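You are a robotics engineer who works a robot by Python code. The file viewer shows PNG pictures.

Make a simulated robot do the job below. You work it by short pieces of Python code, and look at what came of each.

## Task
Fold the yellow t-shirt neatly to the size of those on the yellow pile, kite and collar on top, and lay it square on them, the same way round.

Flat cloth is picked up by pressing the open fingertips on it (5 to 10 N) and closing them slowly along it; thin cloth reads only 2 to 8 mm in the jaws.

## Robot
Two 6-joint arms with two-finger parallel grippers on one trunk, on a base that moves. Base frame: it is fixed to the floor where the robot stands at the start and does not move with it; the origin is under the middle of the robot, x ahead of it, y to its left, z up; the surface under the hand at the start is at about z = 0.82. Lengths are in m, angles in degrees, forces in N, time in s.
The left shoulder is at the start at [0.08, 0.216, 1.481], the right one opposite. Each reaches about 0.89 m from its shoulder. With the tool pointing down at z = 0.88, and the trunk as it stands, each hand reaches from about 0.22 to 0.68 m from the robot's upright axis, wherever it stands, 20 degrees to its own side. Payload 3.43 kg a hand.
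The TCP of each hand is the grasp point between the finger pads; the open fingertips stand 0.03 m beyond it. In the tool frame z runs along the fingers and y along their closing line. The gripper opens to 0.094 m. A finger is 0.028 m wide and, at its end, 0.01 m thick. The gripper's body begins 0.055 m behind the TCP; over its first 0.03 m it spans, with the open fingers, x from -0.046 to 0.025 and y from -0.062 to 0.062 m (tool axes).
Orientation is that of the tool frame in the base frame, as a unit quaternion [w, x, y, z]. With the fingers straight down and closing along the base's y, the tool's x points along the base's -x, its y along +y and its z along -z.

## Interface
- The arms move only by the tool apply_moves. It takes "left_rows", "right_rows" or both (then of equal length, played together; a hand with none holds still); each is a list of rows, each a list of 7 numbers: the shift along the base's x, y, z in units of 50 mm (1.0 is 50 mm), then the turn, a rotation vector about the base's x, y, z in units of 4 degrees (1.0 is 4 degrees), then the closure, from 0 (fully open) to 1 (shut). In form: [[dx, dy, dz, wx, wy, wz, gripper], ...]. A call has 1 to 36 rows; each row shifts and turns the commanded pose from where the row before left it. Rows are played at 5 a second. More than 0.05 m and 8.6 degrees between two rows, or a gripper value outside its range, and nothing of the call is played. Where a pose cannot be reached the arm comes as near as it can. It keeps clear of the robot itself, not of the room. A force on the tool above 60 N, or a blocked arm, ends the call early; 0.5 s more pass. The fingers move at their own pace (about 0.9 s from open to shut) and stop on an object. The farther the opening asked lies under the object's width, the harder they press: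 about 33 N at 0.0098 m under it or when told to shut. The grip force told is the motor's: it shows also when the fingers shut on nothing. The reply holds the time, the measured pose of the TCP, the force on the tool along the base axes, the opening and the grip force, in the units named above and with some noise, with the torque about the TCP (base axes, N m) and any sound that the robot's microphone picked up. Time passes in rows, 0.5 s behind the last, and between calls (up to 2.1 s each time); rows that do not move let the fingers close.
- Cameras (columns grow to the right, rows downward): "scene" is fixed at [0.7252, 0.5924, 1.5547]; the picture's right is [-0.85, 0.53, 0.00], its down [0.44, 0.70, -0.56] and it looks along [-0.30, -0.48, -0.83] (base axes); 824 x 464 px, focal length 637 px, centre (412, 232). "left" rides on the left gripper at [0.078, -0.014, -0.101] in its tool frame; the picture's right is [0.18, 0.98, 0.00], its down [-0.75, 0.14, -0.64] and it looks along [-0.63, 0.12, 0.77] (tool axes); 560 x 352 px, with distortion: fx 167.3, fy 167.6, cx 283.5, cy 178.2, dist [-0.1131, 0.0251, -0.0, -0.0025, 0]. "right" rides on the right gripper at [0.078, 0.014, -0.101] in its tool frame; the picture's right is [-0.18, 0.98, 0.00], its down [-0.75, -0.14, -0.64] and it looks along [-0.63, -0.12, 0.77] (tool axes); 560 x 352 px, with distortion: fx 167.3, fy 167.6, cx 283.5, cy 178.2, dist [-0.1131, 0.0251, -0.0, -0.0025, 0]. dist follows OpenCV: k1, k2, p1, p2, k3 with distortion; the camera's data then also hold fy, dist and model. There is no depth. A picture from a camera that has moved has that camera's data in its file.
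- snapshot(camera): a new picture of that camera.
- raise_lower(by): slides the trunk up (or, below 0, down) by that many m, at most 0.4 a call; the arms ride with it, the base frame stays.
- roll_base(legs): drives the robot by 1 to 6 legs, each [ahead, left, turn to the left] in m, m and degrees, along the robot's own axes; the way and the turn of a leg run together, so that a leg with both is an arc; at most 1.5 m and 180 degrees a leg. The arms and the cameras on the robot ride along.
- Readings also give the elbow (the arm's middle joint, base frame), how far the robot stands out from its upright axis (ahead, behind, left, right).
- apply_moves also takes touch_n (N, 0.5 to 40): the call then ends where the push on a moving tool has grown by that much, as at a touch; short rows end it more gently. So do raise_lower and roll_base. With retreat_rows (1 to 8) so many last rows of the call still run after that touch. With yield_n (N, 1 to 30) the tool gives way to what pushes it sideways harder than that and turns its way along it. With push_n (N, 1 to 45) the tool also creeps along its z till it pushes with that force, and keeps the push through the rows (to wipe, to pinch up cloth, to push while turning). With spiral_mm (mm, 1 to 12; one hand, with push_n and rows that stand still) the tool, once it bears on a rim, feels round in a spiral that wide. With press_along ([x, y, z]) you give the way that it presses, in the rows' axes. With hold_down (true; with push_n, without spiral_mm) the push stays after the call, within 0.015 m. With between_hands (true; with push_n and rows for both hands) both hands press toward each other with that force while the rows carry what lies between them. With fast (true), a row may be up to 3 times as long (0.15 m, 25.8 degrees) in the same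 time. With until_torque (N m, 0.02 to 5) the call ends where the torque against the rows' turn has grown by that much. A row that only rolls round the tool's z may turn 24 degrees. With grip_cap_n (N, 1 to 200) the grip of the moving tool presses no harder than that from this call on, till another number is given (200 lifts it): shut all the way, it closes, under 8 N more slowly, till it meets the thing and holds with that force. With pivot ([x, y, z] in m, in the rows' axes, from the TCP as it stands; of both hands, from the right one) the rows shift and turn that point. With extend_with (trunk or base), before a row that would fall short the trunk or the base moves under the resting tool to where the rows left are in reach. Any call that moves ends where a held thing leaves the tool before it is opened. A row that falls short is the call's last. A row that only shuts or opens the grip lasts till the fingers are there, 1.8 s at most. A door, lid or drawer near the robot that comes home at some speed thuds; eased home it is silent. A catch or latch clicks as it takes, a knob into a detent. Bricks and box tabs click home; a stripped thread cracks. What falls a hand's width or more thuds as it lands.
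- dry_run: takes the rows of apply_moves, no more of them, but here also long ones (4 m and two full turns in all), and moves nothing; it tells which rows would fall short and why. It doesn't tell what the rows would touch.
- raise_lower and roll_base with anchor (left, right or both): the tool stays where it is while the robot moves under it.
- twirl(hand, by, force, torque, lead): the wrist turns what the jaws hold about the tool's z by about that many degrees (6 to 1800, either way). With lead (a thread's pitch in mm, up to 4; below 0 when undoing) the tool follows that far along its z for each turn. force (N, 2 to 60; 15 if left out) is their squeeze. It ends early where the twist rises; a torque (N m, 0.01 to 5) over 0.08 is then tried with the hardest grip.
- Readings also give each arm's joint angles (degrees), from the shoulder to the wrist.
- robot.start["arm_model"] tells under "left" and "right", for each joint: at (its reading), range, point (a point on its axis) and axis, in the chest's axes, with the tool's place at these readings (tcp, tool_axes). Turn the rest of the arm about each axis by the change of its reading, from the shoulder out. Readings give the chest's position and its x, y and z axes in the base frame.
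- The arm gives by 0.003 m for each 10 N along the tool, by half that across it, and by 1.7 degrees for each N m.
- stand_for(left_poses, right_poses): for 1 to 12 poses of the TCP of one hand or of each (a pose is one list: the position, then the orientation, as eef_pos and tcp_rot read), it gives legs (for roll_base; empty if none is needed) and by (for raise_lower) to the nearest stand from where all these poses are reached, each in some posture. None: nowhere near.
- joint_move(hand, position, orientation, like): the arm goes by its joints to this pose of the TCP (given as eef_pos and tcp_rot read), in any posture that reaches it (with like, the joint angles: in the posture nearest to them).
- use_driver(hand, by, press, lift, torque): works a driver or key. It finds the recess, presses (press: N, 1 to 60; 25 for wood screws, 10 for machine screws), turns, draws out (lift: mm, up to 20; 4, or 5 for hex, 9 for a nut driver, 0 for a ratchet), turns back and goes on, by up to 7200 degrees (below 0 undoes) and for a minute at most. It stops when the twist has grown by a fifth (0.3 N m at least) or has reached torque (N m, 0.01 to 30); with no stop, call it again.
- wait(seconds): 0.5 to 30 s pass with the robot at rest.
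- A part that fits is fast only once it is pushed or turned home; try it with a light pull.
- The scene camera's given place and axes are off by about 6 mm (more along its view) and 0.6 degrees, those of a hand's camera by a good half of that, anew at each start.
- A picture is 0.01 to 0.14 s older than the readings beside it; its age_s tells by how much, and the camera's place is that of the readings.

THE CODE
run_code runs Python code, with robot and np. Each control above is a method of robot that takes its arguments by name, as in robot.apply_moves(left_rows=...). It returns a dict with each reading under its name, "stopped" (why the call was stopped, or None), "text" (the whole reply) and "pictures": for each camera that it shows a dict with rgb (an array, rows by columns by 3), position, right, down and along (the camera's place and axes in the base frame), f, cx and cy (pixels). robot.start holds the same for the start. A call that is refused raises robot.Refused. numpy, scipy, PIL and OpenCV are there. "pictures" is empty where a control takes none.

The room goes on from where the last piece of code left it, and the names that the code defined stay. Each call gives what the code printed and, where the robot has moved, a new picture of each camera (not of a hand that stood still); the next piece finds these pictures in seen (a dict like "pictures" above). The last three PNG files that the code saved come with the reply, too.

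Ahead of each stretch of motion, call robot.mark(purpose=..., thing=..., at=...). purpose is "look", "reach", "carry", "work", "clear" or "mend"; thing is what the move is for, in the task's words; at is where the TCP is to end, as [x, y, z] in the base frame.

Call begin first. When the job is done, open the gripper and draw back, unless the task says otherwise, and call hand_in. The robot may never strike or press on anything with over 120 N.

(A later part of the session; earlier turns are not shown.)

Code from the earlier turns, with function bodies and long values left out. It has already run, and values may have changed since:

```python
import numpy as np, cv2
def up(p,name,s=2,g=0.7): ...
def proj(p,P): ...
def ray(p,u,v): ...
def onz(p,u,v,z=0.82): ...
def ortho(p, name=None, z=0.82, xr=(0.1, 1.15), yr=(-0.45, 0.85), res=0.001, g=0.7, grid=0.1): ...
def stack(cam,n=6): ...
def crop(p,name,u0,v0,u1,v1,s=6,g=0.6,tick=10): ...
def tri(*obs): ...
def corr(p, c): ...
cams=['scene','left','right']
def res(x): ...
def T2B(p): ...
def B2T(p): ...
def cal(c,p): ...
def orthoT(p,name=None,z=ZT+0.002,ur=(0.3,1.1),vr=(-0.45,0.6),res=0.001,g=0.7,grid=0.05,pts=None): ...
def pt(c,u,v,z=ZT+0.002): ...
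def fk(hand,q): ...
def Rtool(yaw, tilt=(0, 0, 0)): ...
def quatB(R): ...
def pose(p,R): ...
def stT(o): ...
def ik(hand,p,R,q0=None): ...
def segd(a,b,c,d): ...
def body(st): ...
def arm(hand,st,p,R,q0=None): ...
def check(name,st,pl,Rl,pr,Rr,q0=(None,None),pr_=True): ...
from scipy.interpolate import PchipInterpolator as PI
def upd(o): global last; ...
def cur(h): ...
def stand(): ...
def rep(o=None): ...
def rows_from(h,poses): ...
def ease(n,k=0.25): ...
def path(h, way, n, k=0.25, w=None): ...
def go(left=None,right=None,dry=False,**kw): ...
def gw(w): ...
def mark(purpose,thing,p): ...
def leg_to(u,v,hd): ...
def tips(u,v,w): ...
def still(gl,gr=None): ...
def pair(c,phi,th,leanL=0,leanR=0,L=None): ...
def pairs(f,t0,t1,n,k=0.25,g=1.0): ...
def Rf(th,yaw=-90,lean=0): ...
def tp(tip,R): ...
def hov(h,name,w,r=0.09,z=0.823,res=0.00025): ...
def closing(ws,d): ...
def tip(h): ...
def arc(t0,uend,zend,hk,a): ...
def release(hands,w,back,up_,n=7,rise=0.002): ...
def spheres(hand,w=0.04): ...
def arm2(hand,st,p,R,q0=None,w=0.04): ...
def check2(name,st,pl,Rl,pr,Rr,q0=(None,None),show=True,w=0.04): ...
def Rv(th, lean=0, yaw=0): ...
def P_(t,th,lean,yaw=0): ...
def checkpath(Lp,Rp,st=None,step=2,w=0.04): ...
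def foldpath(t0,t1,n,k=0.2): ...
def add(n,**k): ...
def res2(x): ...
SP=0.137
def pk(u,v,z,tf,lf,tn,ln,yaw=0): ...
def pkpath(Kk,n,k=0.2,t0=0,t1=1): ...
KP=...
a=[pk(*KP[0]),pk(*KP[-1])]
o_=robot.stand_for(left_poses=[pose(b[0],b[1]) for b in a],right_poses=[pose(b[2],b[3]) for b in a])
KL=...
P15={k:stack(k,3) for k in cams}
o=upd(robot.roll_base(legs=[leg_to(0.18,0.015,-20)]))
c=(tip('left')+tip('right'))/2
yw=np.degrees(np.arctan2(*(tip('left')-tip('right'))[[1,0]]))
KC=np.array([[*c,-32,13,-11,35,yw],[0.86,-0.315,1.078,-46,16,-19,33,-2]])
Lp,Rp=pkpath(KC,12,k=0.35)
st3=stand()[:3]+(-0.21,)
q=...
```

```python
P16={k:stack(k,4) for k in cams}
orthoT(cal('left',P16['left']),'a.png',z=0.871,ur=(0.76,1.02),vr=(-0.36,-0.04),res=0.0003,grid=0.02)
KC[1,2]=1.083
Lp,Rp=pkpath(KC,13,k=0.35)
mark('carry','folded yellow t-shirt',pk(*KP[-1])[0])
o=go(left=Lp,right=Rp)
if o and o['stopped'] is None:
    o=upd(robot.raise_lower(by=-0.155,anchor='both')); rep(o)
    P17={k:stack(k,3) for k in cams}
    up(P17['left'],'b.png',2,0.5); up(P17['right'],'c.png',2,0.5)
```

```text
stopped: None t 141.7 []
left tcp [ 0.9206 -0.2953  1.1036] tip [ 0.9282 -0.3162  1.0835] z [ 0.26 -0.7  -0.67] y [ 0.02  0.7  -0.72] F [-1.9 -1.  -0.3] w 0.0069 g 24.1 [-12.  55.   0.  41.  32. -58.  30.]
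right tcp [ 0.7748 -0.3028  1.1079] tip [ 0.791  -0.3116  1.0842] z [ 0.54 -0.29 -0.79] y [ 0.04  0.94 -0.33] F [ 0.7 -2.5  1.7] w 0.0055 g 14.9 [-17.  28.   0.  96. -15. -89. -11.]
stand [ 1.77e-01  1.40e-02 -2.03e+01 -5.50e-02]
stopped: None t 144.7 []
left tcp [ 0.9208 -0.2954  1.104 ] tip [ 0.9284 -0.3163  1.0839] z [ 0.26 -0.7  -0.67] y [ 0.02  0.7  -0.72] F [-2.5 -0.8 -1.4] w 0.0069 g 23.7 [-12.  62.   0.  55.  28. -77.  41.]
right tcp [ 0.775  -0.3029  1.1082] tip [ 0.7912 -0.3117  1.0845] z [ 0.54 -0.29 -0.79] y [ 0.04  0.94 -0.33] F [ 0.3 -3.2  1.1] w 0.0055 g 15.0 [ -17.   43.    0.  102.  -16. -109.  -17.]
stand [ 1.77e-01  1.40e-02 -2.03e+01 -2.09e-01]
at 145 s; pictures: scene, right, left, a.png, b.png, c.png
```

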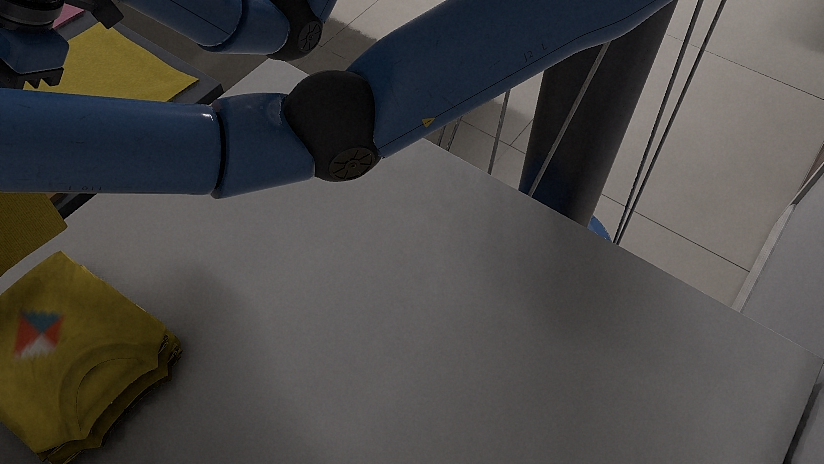

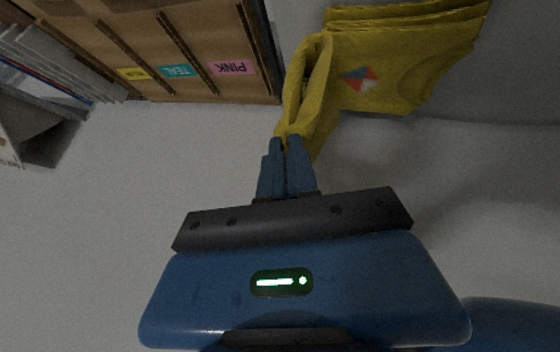

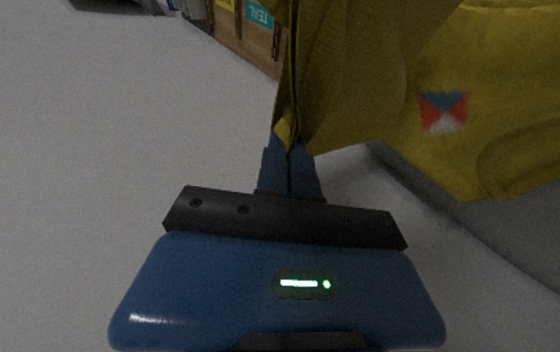

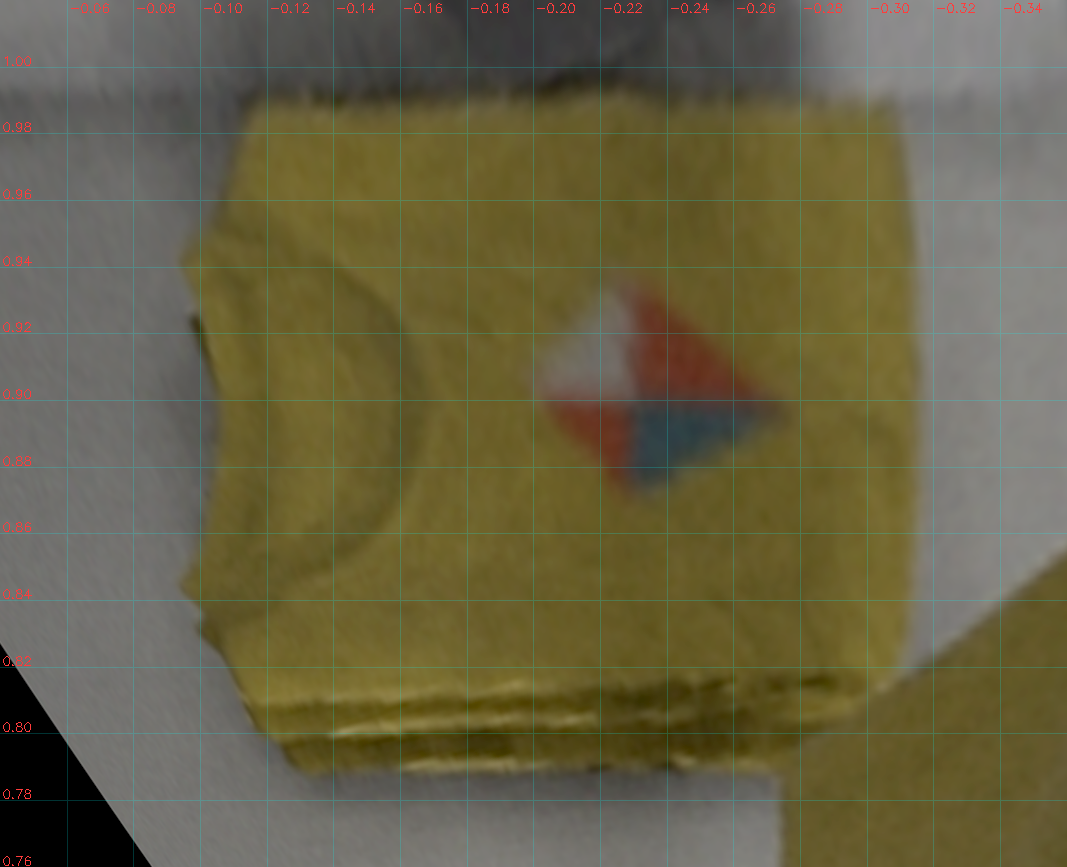

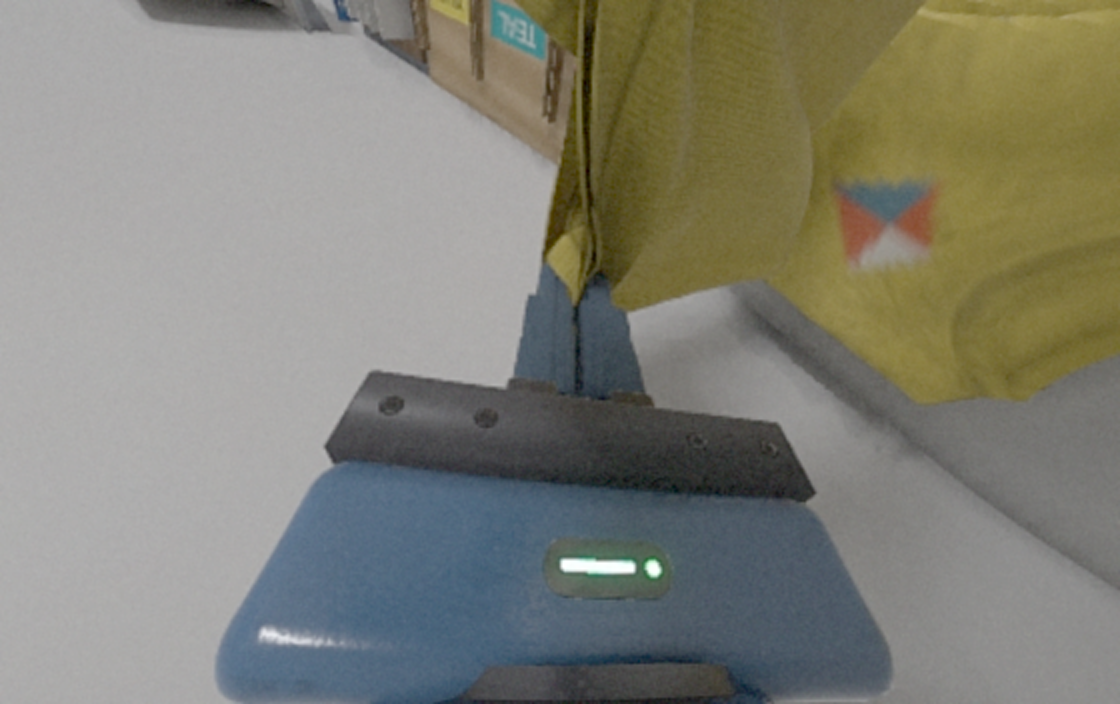

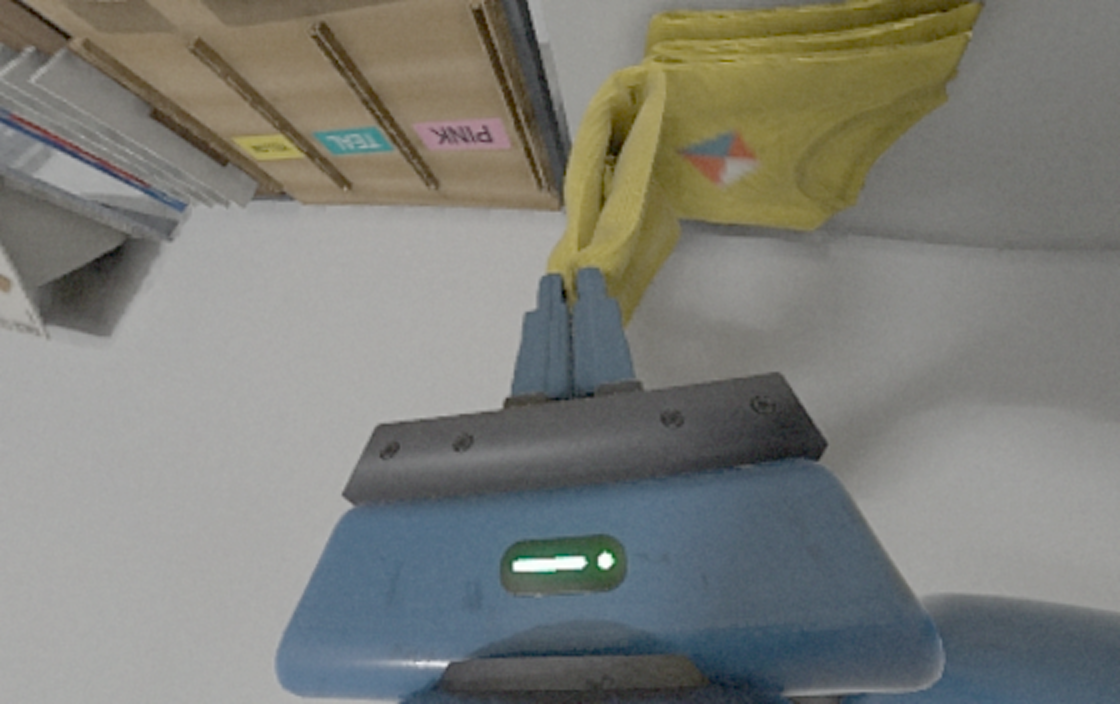

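```python
C17={k:cal(k,P17[k]) for k in cams}
def triT(*o): X,e=tri(*o); return B2T(X).round(4),e
print('near low',triT((C17['scene'],67,226),(C17['right'],327,33)))
print('far low',triT((C17['left'],386,139),(C17['right'],340,112)))
print('kite',triT((C17['left'],445,110.5),(C17['right'],361,78),(C17['scene'],41.5,332)))
print(tip('left'),tip('right'))
crop(P17['scene'],'a.png',0,170,200,330,6,0.55); crop(P17['right'],'b.png',260,0,440,180,6,0.5); crop(P17['left'],'c.png',260,0,500,200,5,0.5)
```

```text
near low (array([ 0.7919, -0.2937,  0.9138]), [0.0015, 0.0015])
far low (array([ 0.9627, -0.2631,  0.9015]), [0.0009, 0.0009])
kite (array([ 0.8958, -0.2317,  0.8723]), [0.0017, 0.0029, 0.0016])
[ 0.92843576 -0.31631273  1.08393817] [ 0.7911505  -0.31167371  1.08448943]
at 145 s; pictures: a.png, b.png, c.png
```

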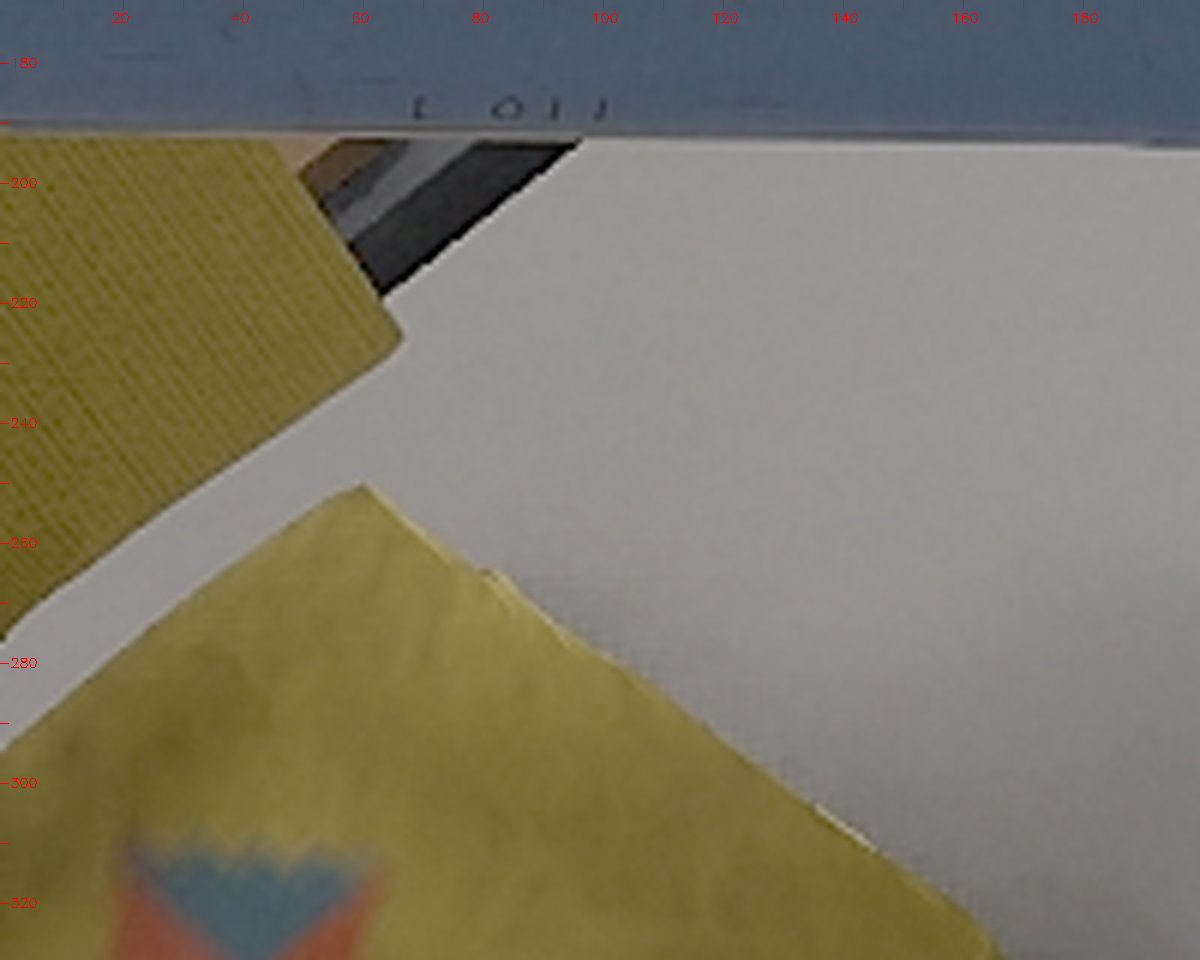

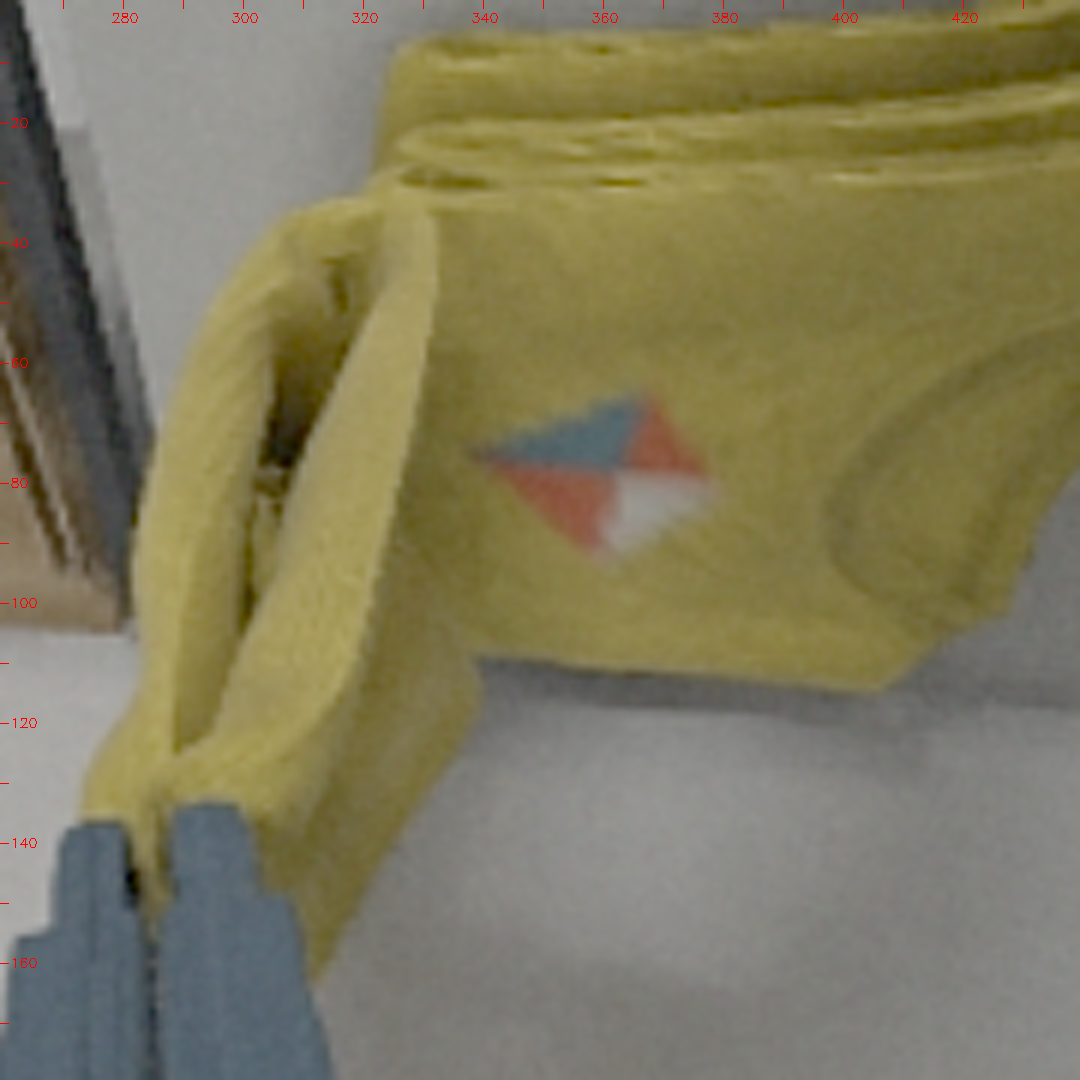

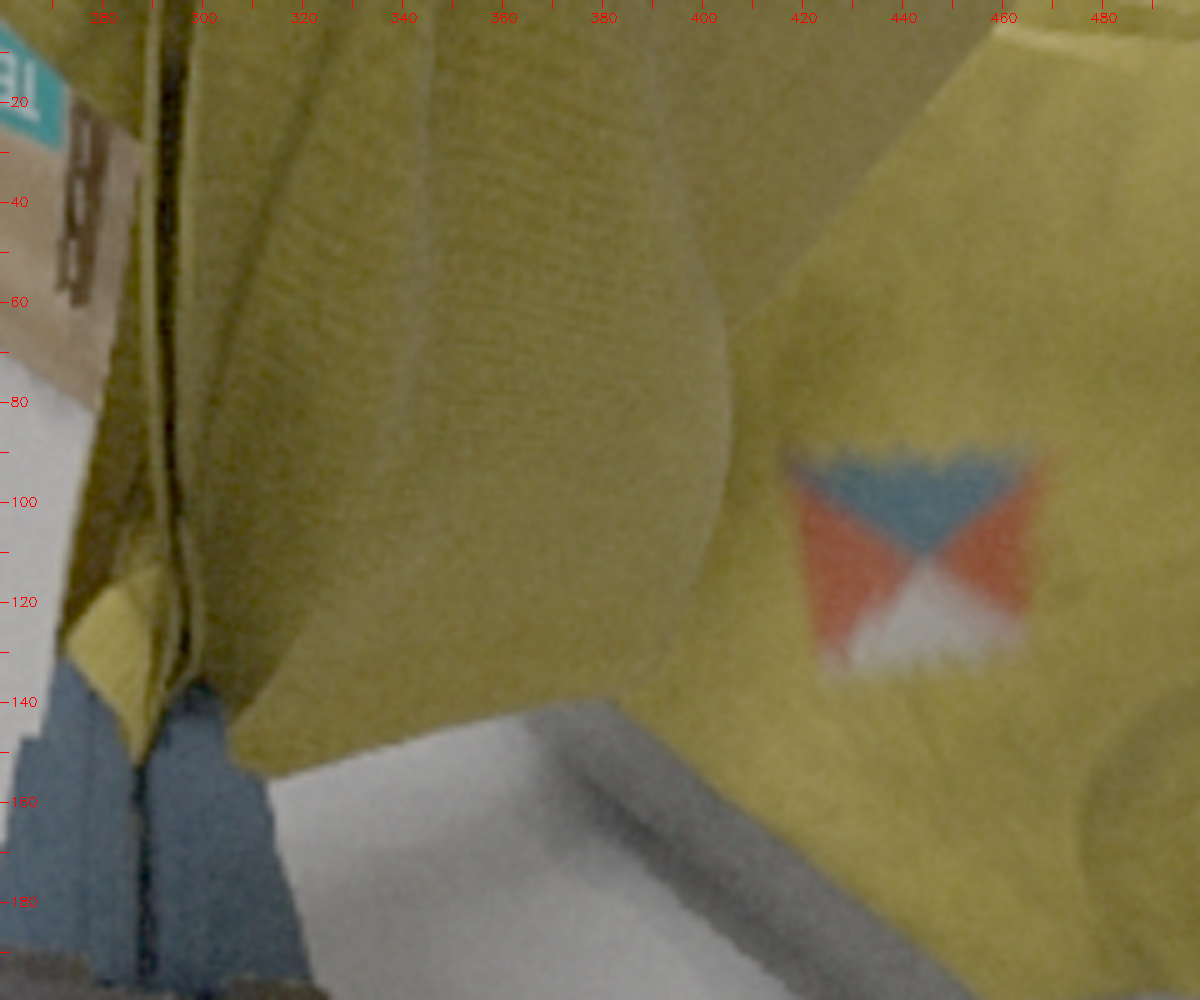

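```python
c=(tip('left')+tip('right'))/2
KP=np.array([[*c,-46,16,-19,33,-2],[0.880,-0.331,1.059,-52,15,-22,31,-1],[0.882,-0.30,1.042,-52,14,-22,29,0],[0.886,-0.25,1.02,-52,12,-23,27,0],[0.890,-0.20,0.975,-50,9,-24,23,0],[0.893,-0.175,0.937,-48,7,-24,20,0],[0.894,-0.160,0.910,-46,6,-23,18,0]])
Lp,Rp=pkpath(KP,24); checkpath(Lp,Rp,step=4,w=0.01); go(left=Lp,right=Rp,dry=True)
Lp,Rp=pkpath(KP,16,t1=0.70)
mark('carry','folded yellow t-shirt',pk(*KP[-1])[0])
o=go(left=Lp,right=Rp)
if o:
    P18={k:stack(k,3) for k in cams}
    crop(P18['scene'],'a.png',0,150,260,464,4,0.55); up(P18['left'],'b.png',2,0.5); up(P18['right'],'c.png',2,0.5)
```

```text
0        eL 0.000 eR 0.000 gap 0.011 body 0.065 zmin 0.978 umax 0.956 [-12.  63.  53.  29. -76.  40.] [ -17.   43.  101.  -16. -109.  -17.]
4        eL 0.000 eR 0.000 gap 0.015 body 0.065 zmin 0.979 umax 0.976 [-11.  65.  41.  36. -65.  34.] [ -16.   44.   95.  -18. -104.  -19.]
8        eL 0.000 eR 0.000 gap 0.016 body 0.065 zmin 0.976 umax 0.981 [ -6.  58.  50.  38. -70.  33.] [ -22.   43.   91.  -21. -104.  -15.]
12       eL 0.000 eR 0.000 gap 0.017 body 0.063 zmin 0.975 umax 0.988 [ -2.  55.  52.  42. -74.  28.] [ -28.   43.   86.  -25. -103.   -9.]
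16       eL 0.000 eR 0.000 gap 0.017 body 0.061 zmin 0.972 umax 0.996 [  1.  54.  48.  43. -76.  22.] [ -32.   43.   77.  -27. -100.   -3.]
20       eL 0.000 eR 0.000 gap 0.014 body 0.059 zmin 0.933 umax 1.002 [  4.  55.  40.  43. -75.  15.] [-34.  45.  68. -27. -97.   3.]
23       eL 0.000 eR 0.000 gap 0.013 body 0.058 zmin 0.923 umax 1.003 [  4.  55.  38.  43. -74.  14.] [-34.  45.  65. -26. -96.   4.]
DRY [(np.float64(0.35), np.float64(1.9)), (np.float64(0.33), np.float64(1.1))] every row is in reach
stopped: None t 148.9 []
left tcp [ 0.9532 -0.1796  0.9972] tip [ 0.9579 -0.2023  0.9782] z [ 0.16 -0.76 -0.63] y [-0.    0.64 -0.77] F [-0.1 -1.4  0.8] w 0.0069 g 23.9 [  1.  53.   0.  52.  43. -77.  25.]
right tcp [ 0.8092 -0.1918  1.0031] tip [ 0.8209 -0.2031  0.9779] z [ 0.39 -0.38 -0.84] y [-0.01  0.91 -0.41] F [-0.8 -2.2 -0.6] w 0.0055 g 15.2 [ -31.   43.    0.   81.  -26. -102.   -6.]
stand [ 1.77e-01  1.40e-02 -2.03e+01 -2.10e-01]
at 149 s; pictures: scene, right, left, a.png, b.png, c.png
```

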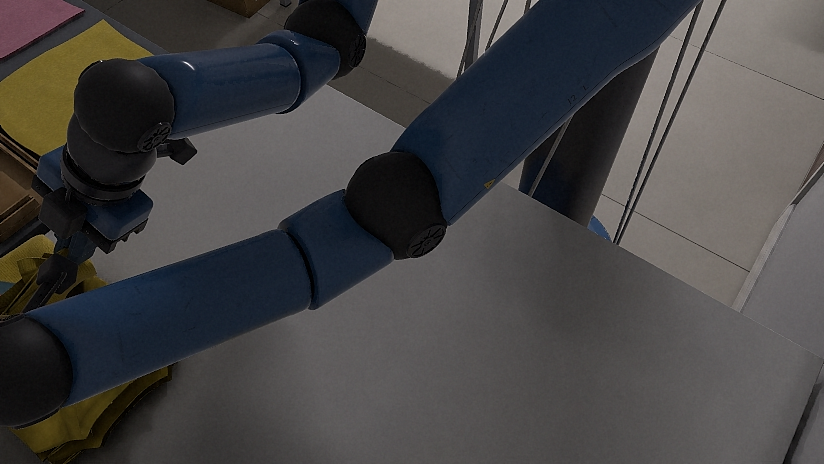

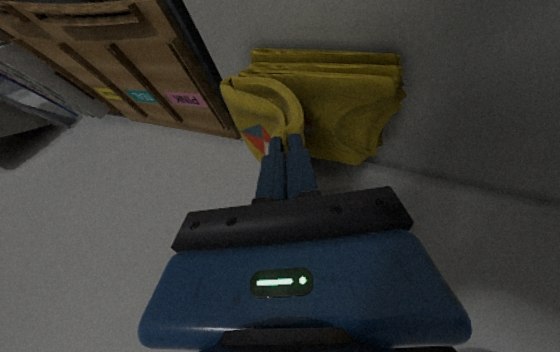

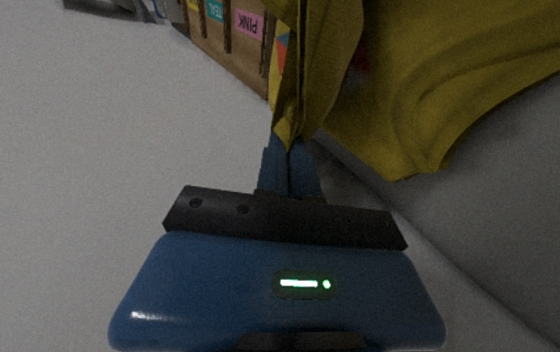

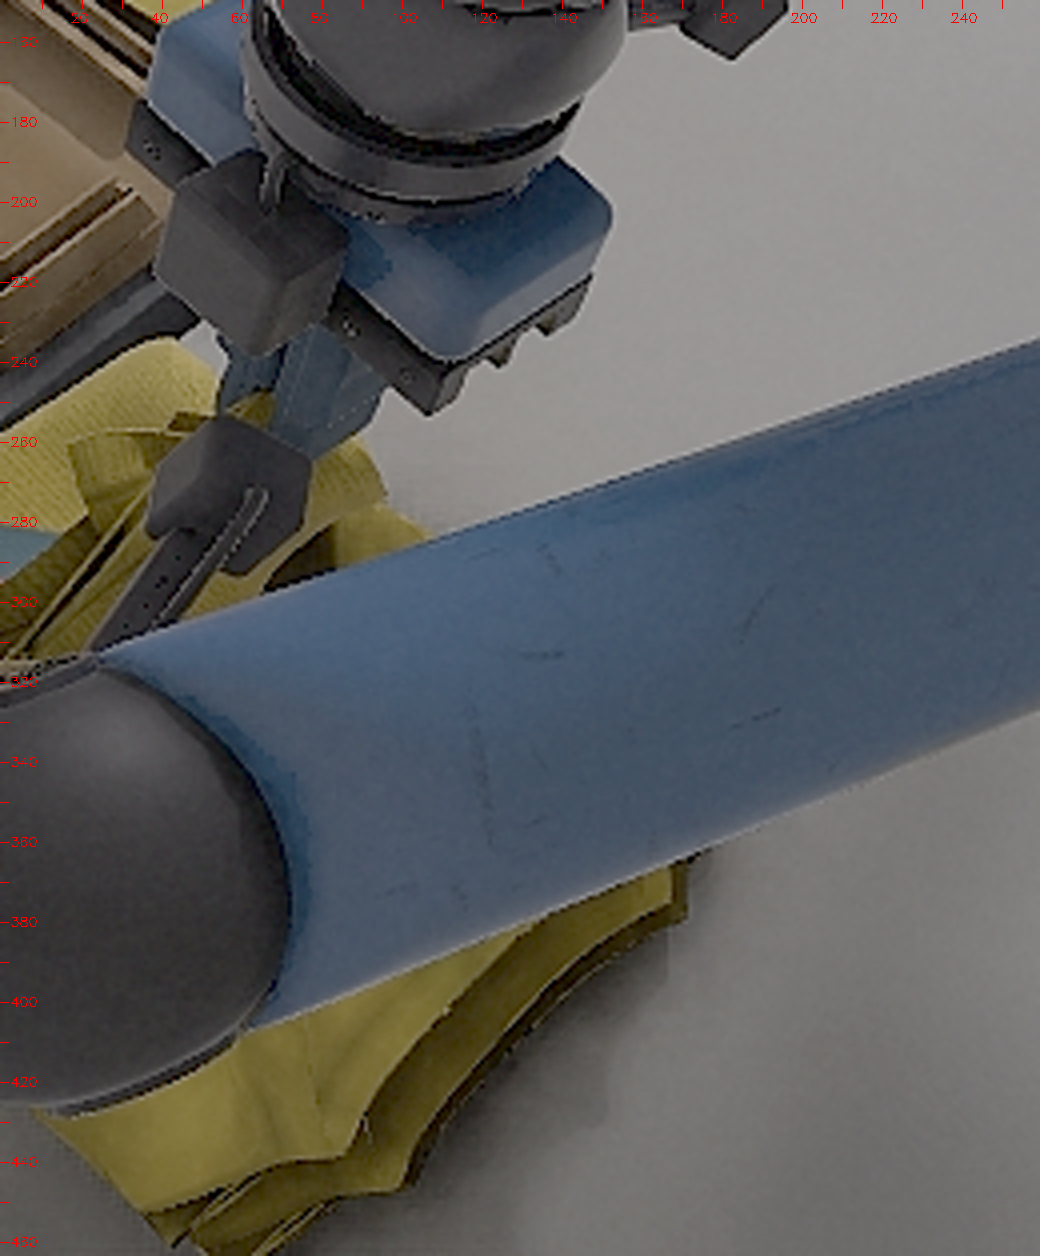

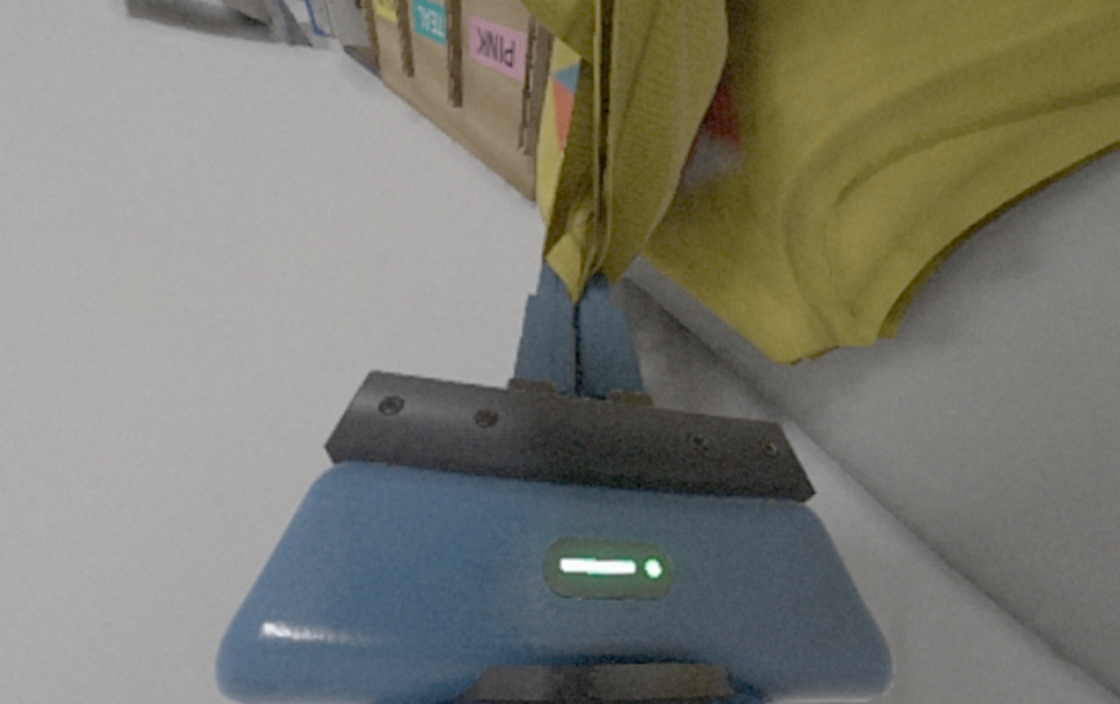

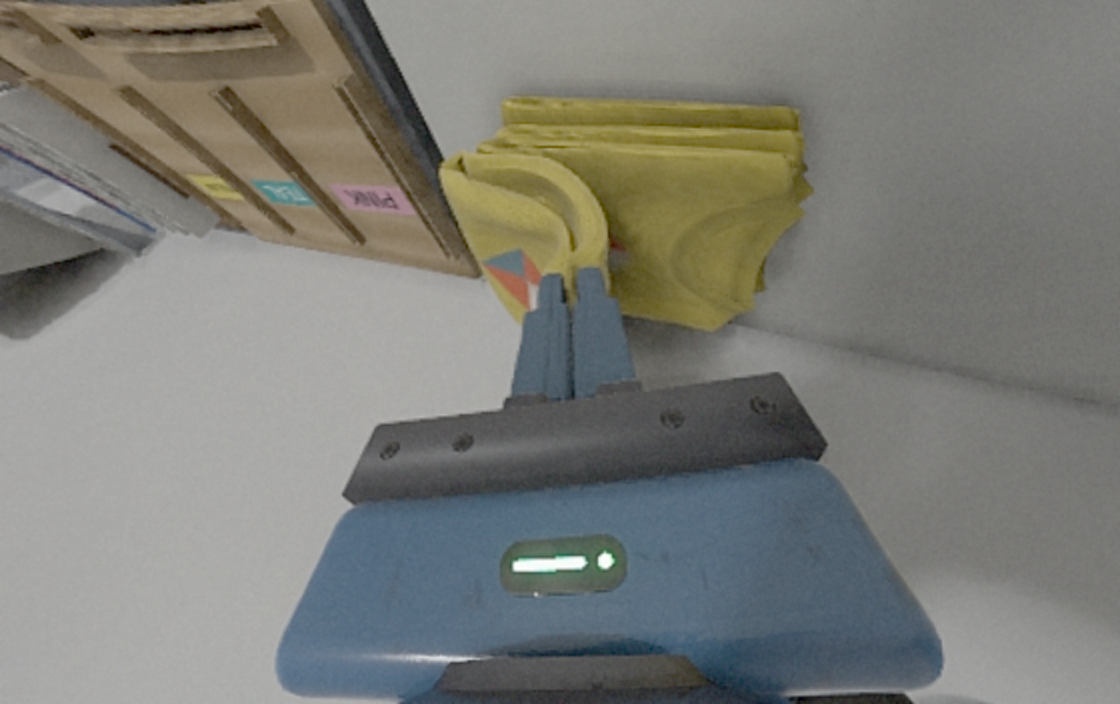

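```python
C18={k:cal(k,P18[k]) for k in cams}
print('near fold top',triT((C18['scene'],42,234),(C18['right'],221,82)))
print('edge', pt(C18['scene'],0,257.5,0.895),pt(C18['scene'],20,244,0.895),pt(C18['scene'],0,257.5,0.885))
crop(P18['right'],'b.png',200,35,420,175,6,0.5)
orthoT(C18['right'],'a.png',z=0.885,ur=(0.74,1.02),vr=(-0.38,-0.04),res=0.0003,grid=0.02);
```

```text
near fold top (array([ 0.8141, -0.3234,  0.8955]), [0.0006, 0.0006])
edge [ 0.8648 -0.3363  0.895 ] [ 0.8389 -0.3337  0.895 ] [ 0.8645 -0.3461  0.885 ]
at 149 s; pictures: b.png, a.png
```

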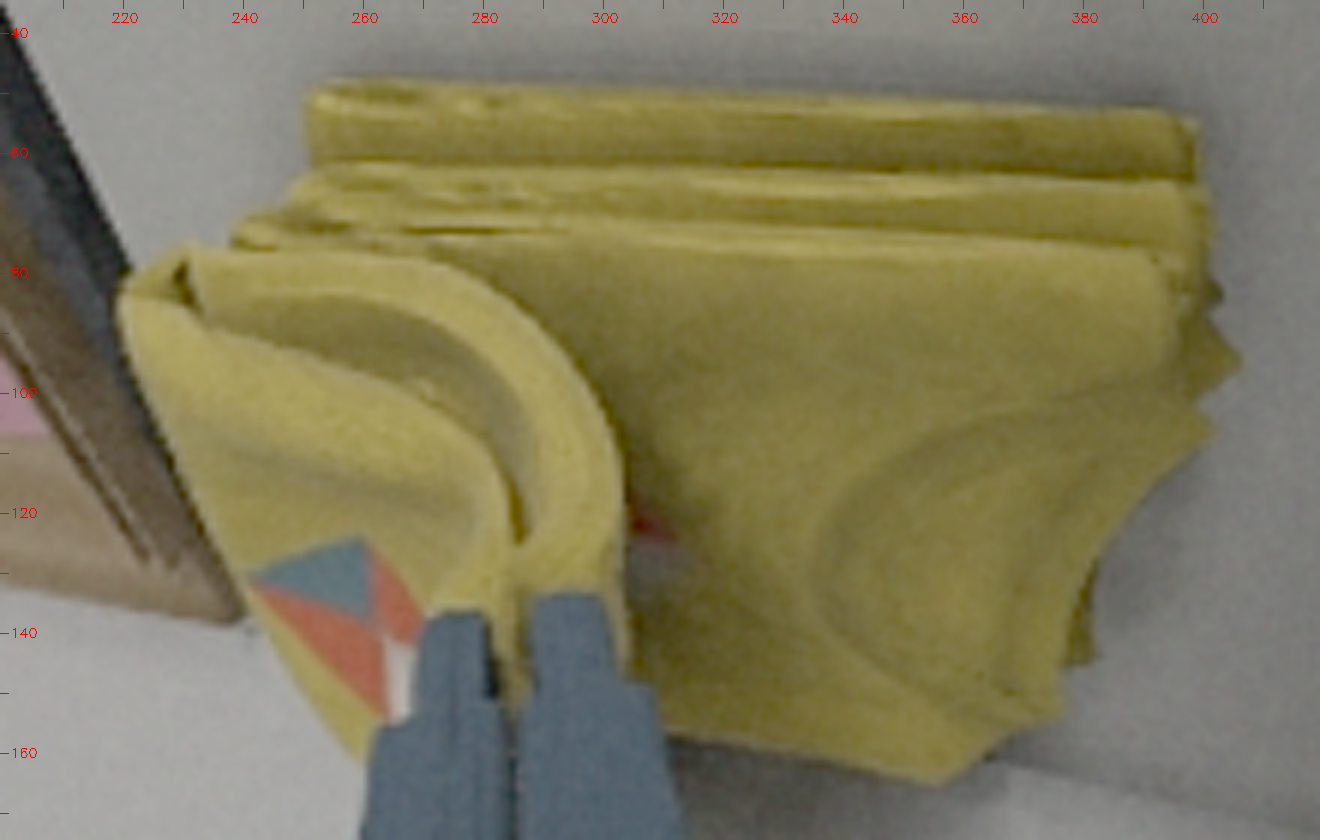

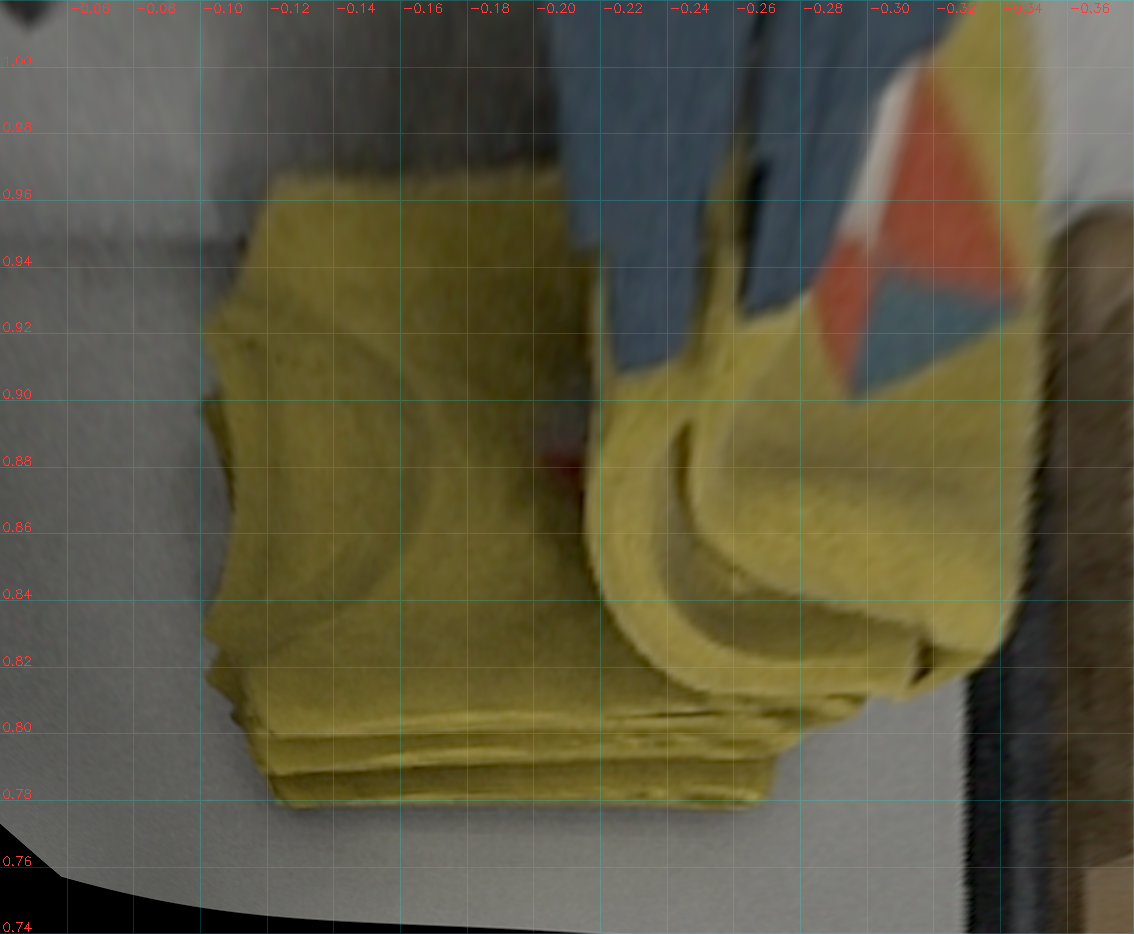

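```python
c=(tip('left')+tip('right'))/2
KP2=np.array([[*c,-50,9,-24,23,0],[0.893,-0.173,0.940,-48,7,-24,20,0],[0.895,-0.153,0.906,-46,6,-23,18,0]])
Lp,Rp=pkpath(KP2,11,k=0.3)
mark('carry','folded yellow t-shirt',Lp[-1][0])
o=go(left=Lp,right=Rp)
if o:
    P19={k:stack(k,3) for k in cams}; C19={k:cal(k,P19[k]) for k in cams}
    crop(P19['scene'],'a.png',0,200,260,464,4,0.55); crop(P19['right'],'b.png',140,40,420,220,5,0.5); crop(P19['left'],'c.png',180,0,520,220,4,0.5)
```

```text
stopped: None t 151.6 []
left tcp [ 0.9601 -0.1317  0.9267] tip [ 0.9632 -0.1532  0.906 ] z [ 0.1  -0.72 -0.69] y [-0.01  0.69 -0.72] F [0.  0.1 0.6] w 0.0069 g 23.8 [  5.  54.   0.  40.  43. -75.  14.]
right tcp [ 0.8169 -0.1419  0.9324] tip [ 0.8263 -0.1529  0.9062] z [ 0.31 -0.37 -0.87] y [ 0.    0.92 -0.39] F [-1.1 -2.1  2. ] w 0.0055 g 15.1 [-35.  45.   0.  65. -26. -96.   5.]
stand [ 1.77e-01  1.40e-02 -2.03e+01 -2.10e-01]
at 152 s; pictures: scene, right, left, a.png, b.png, c.png
```

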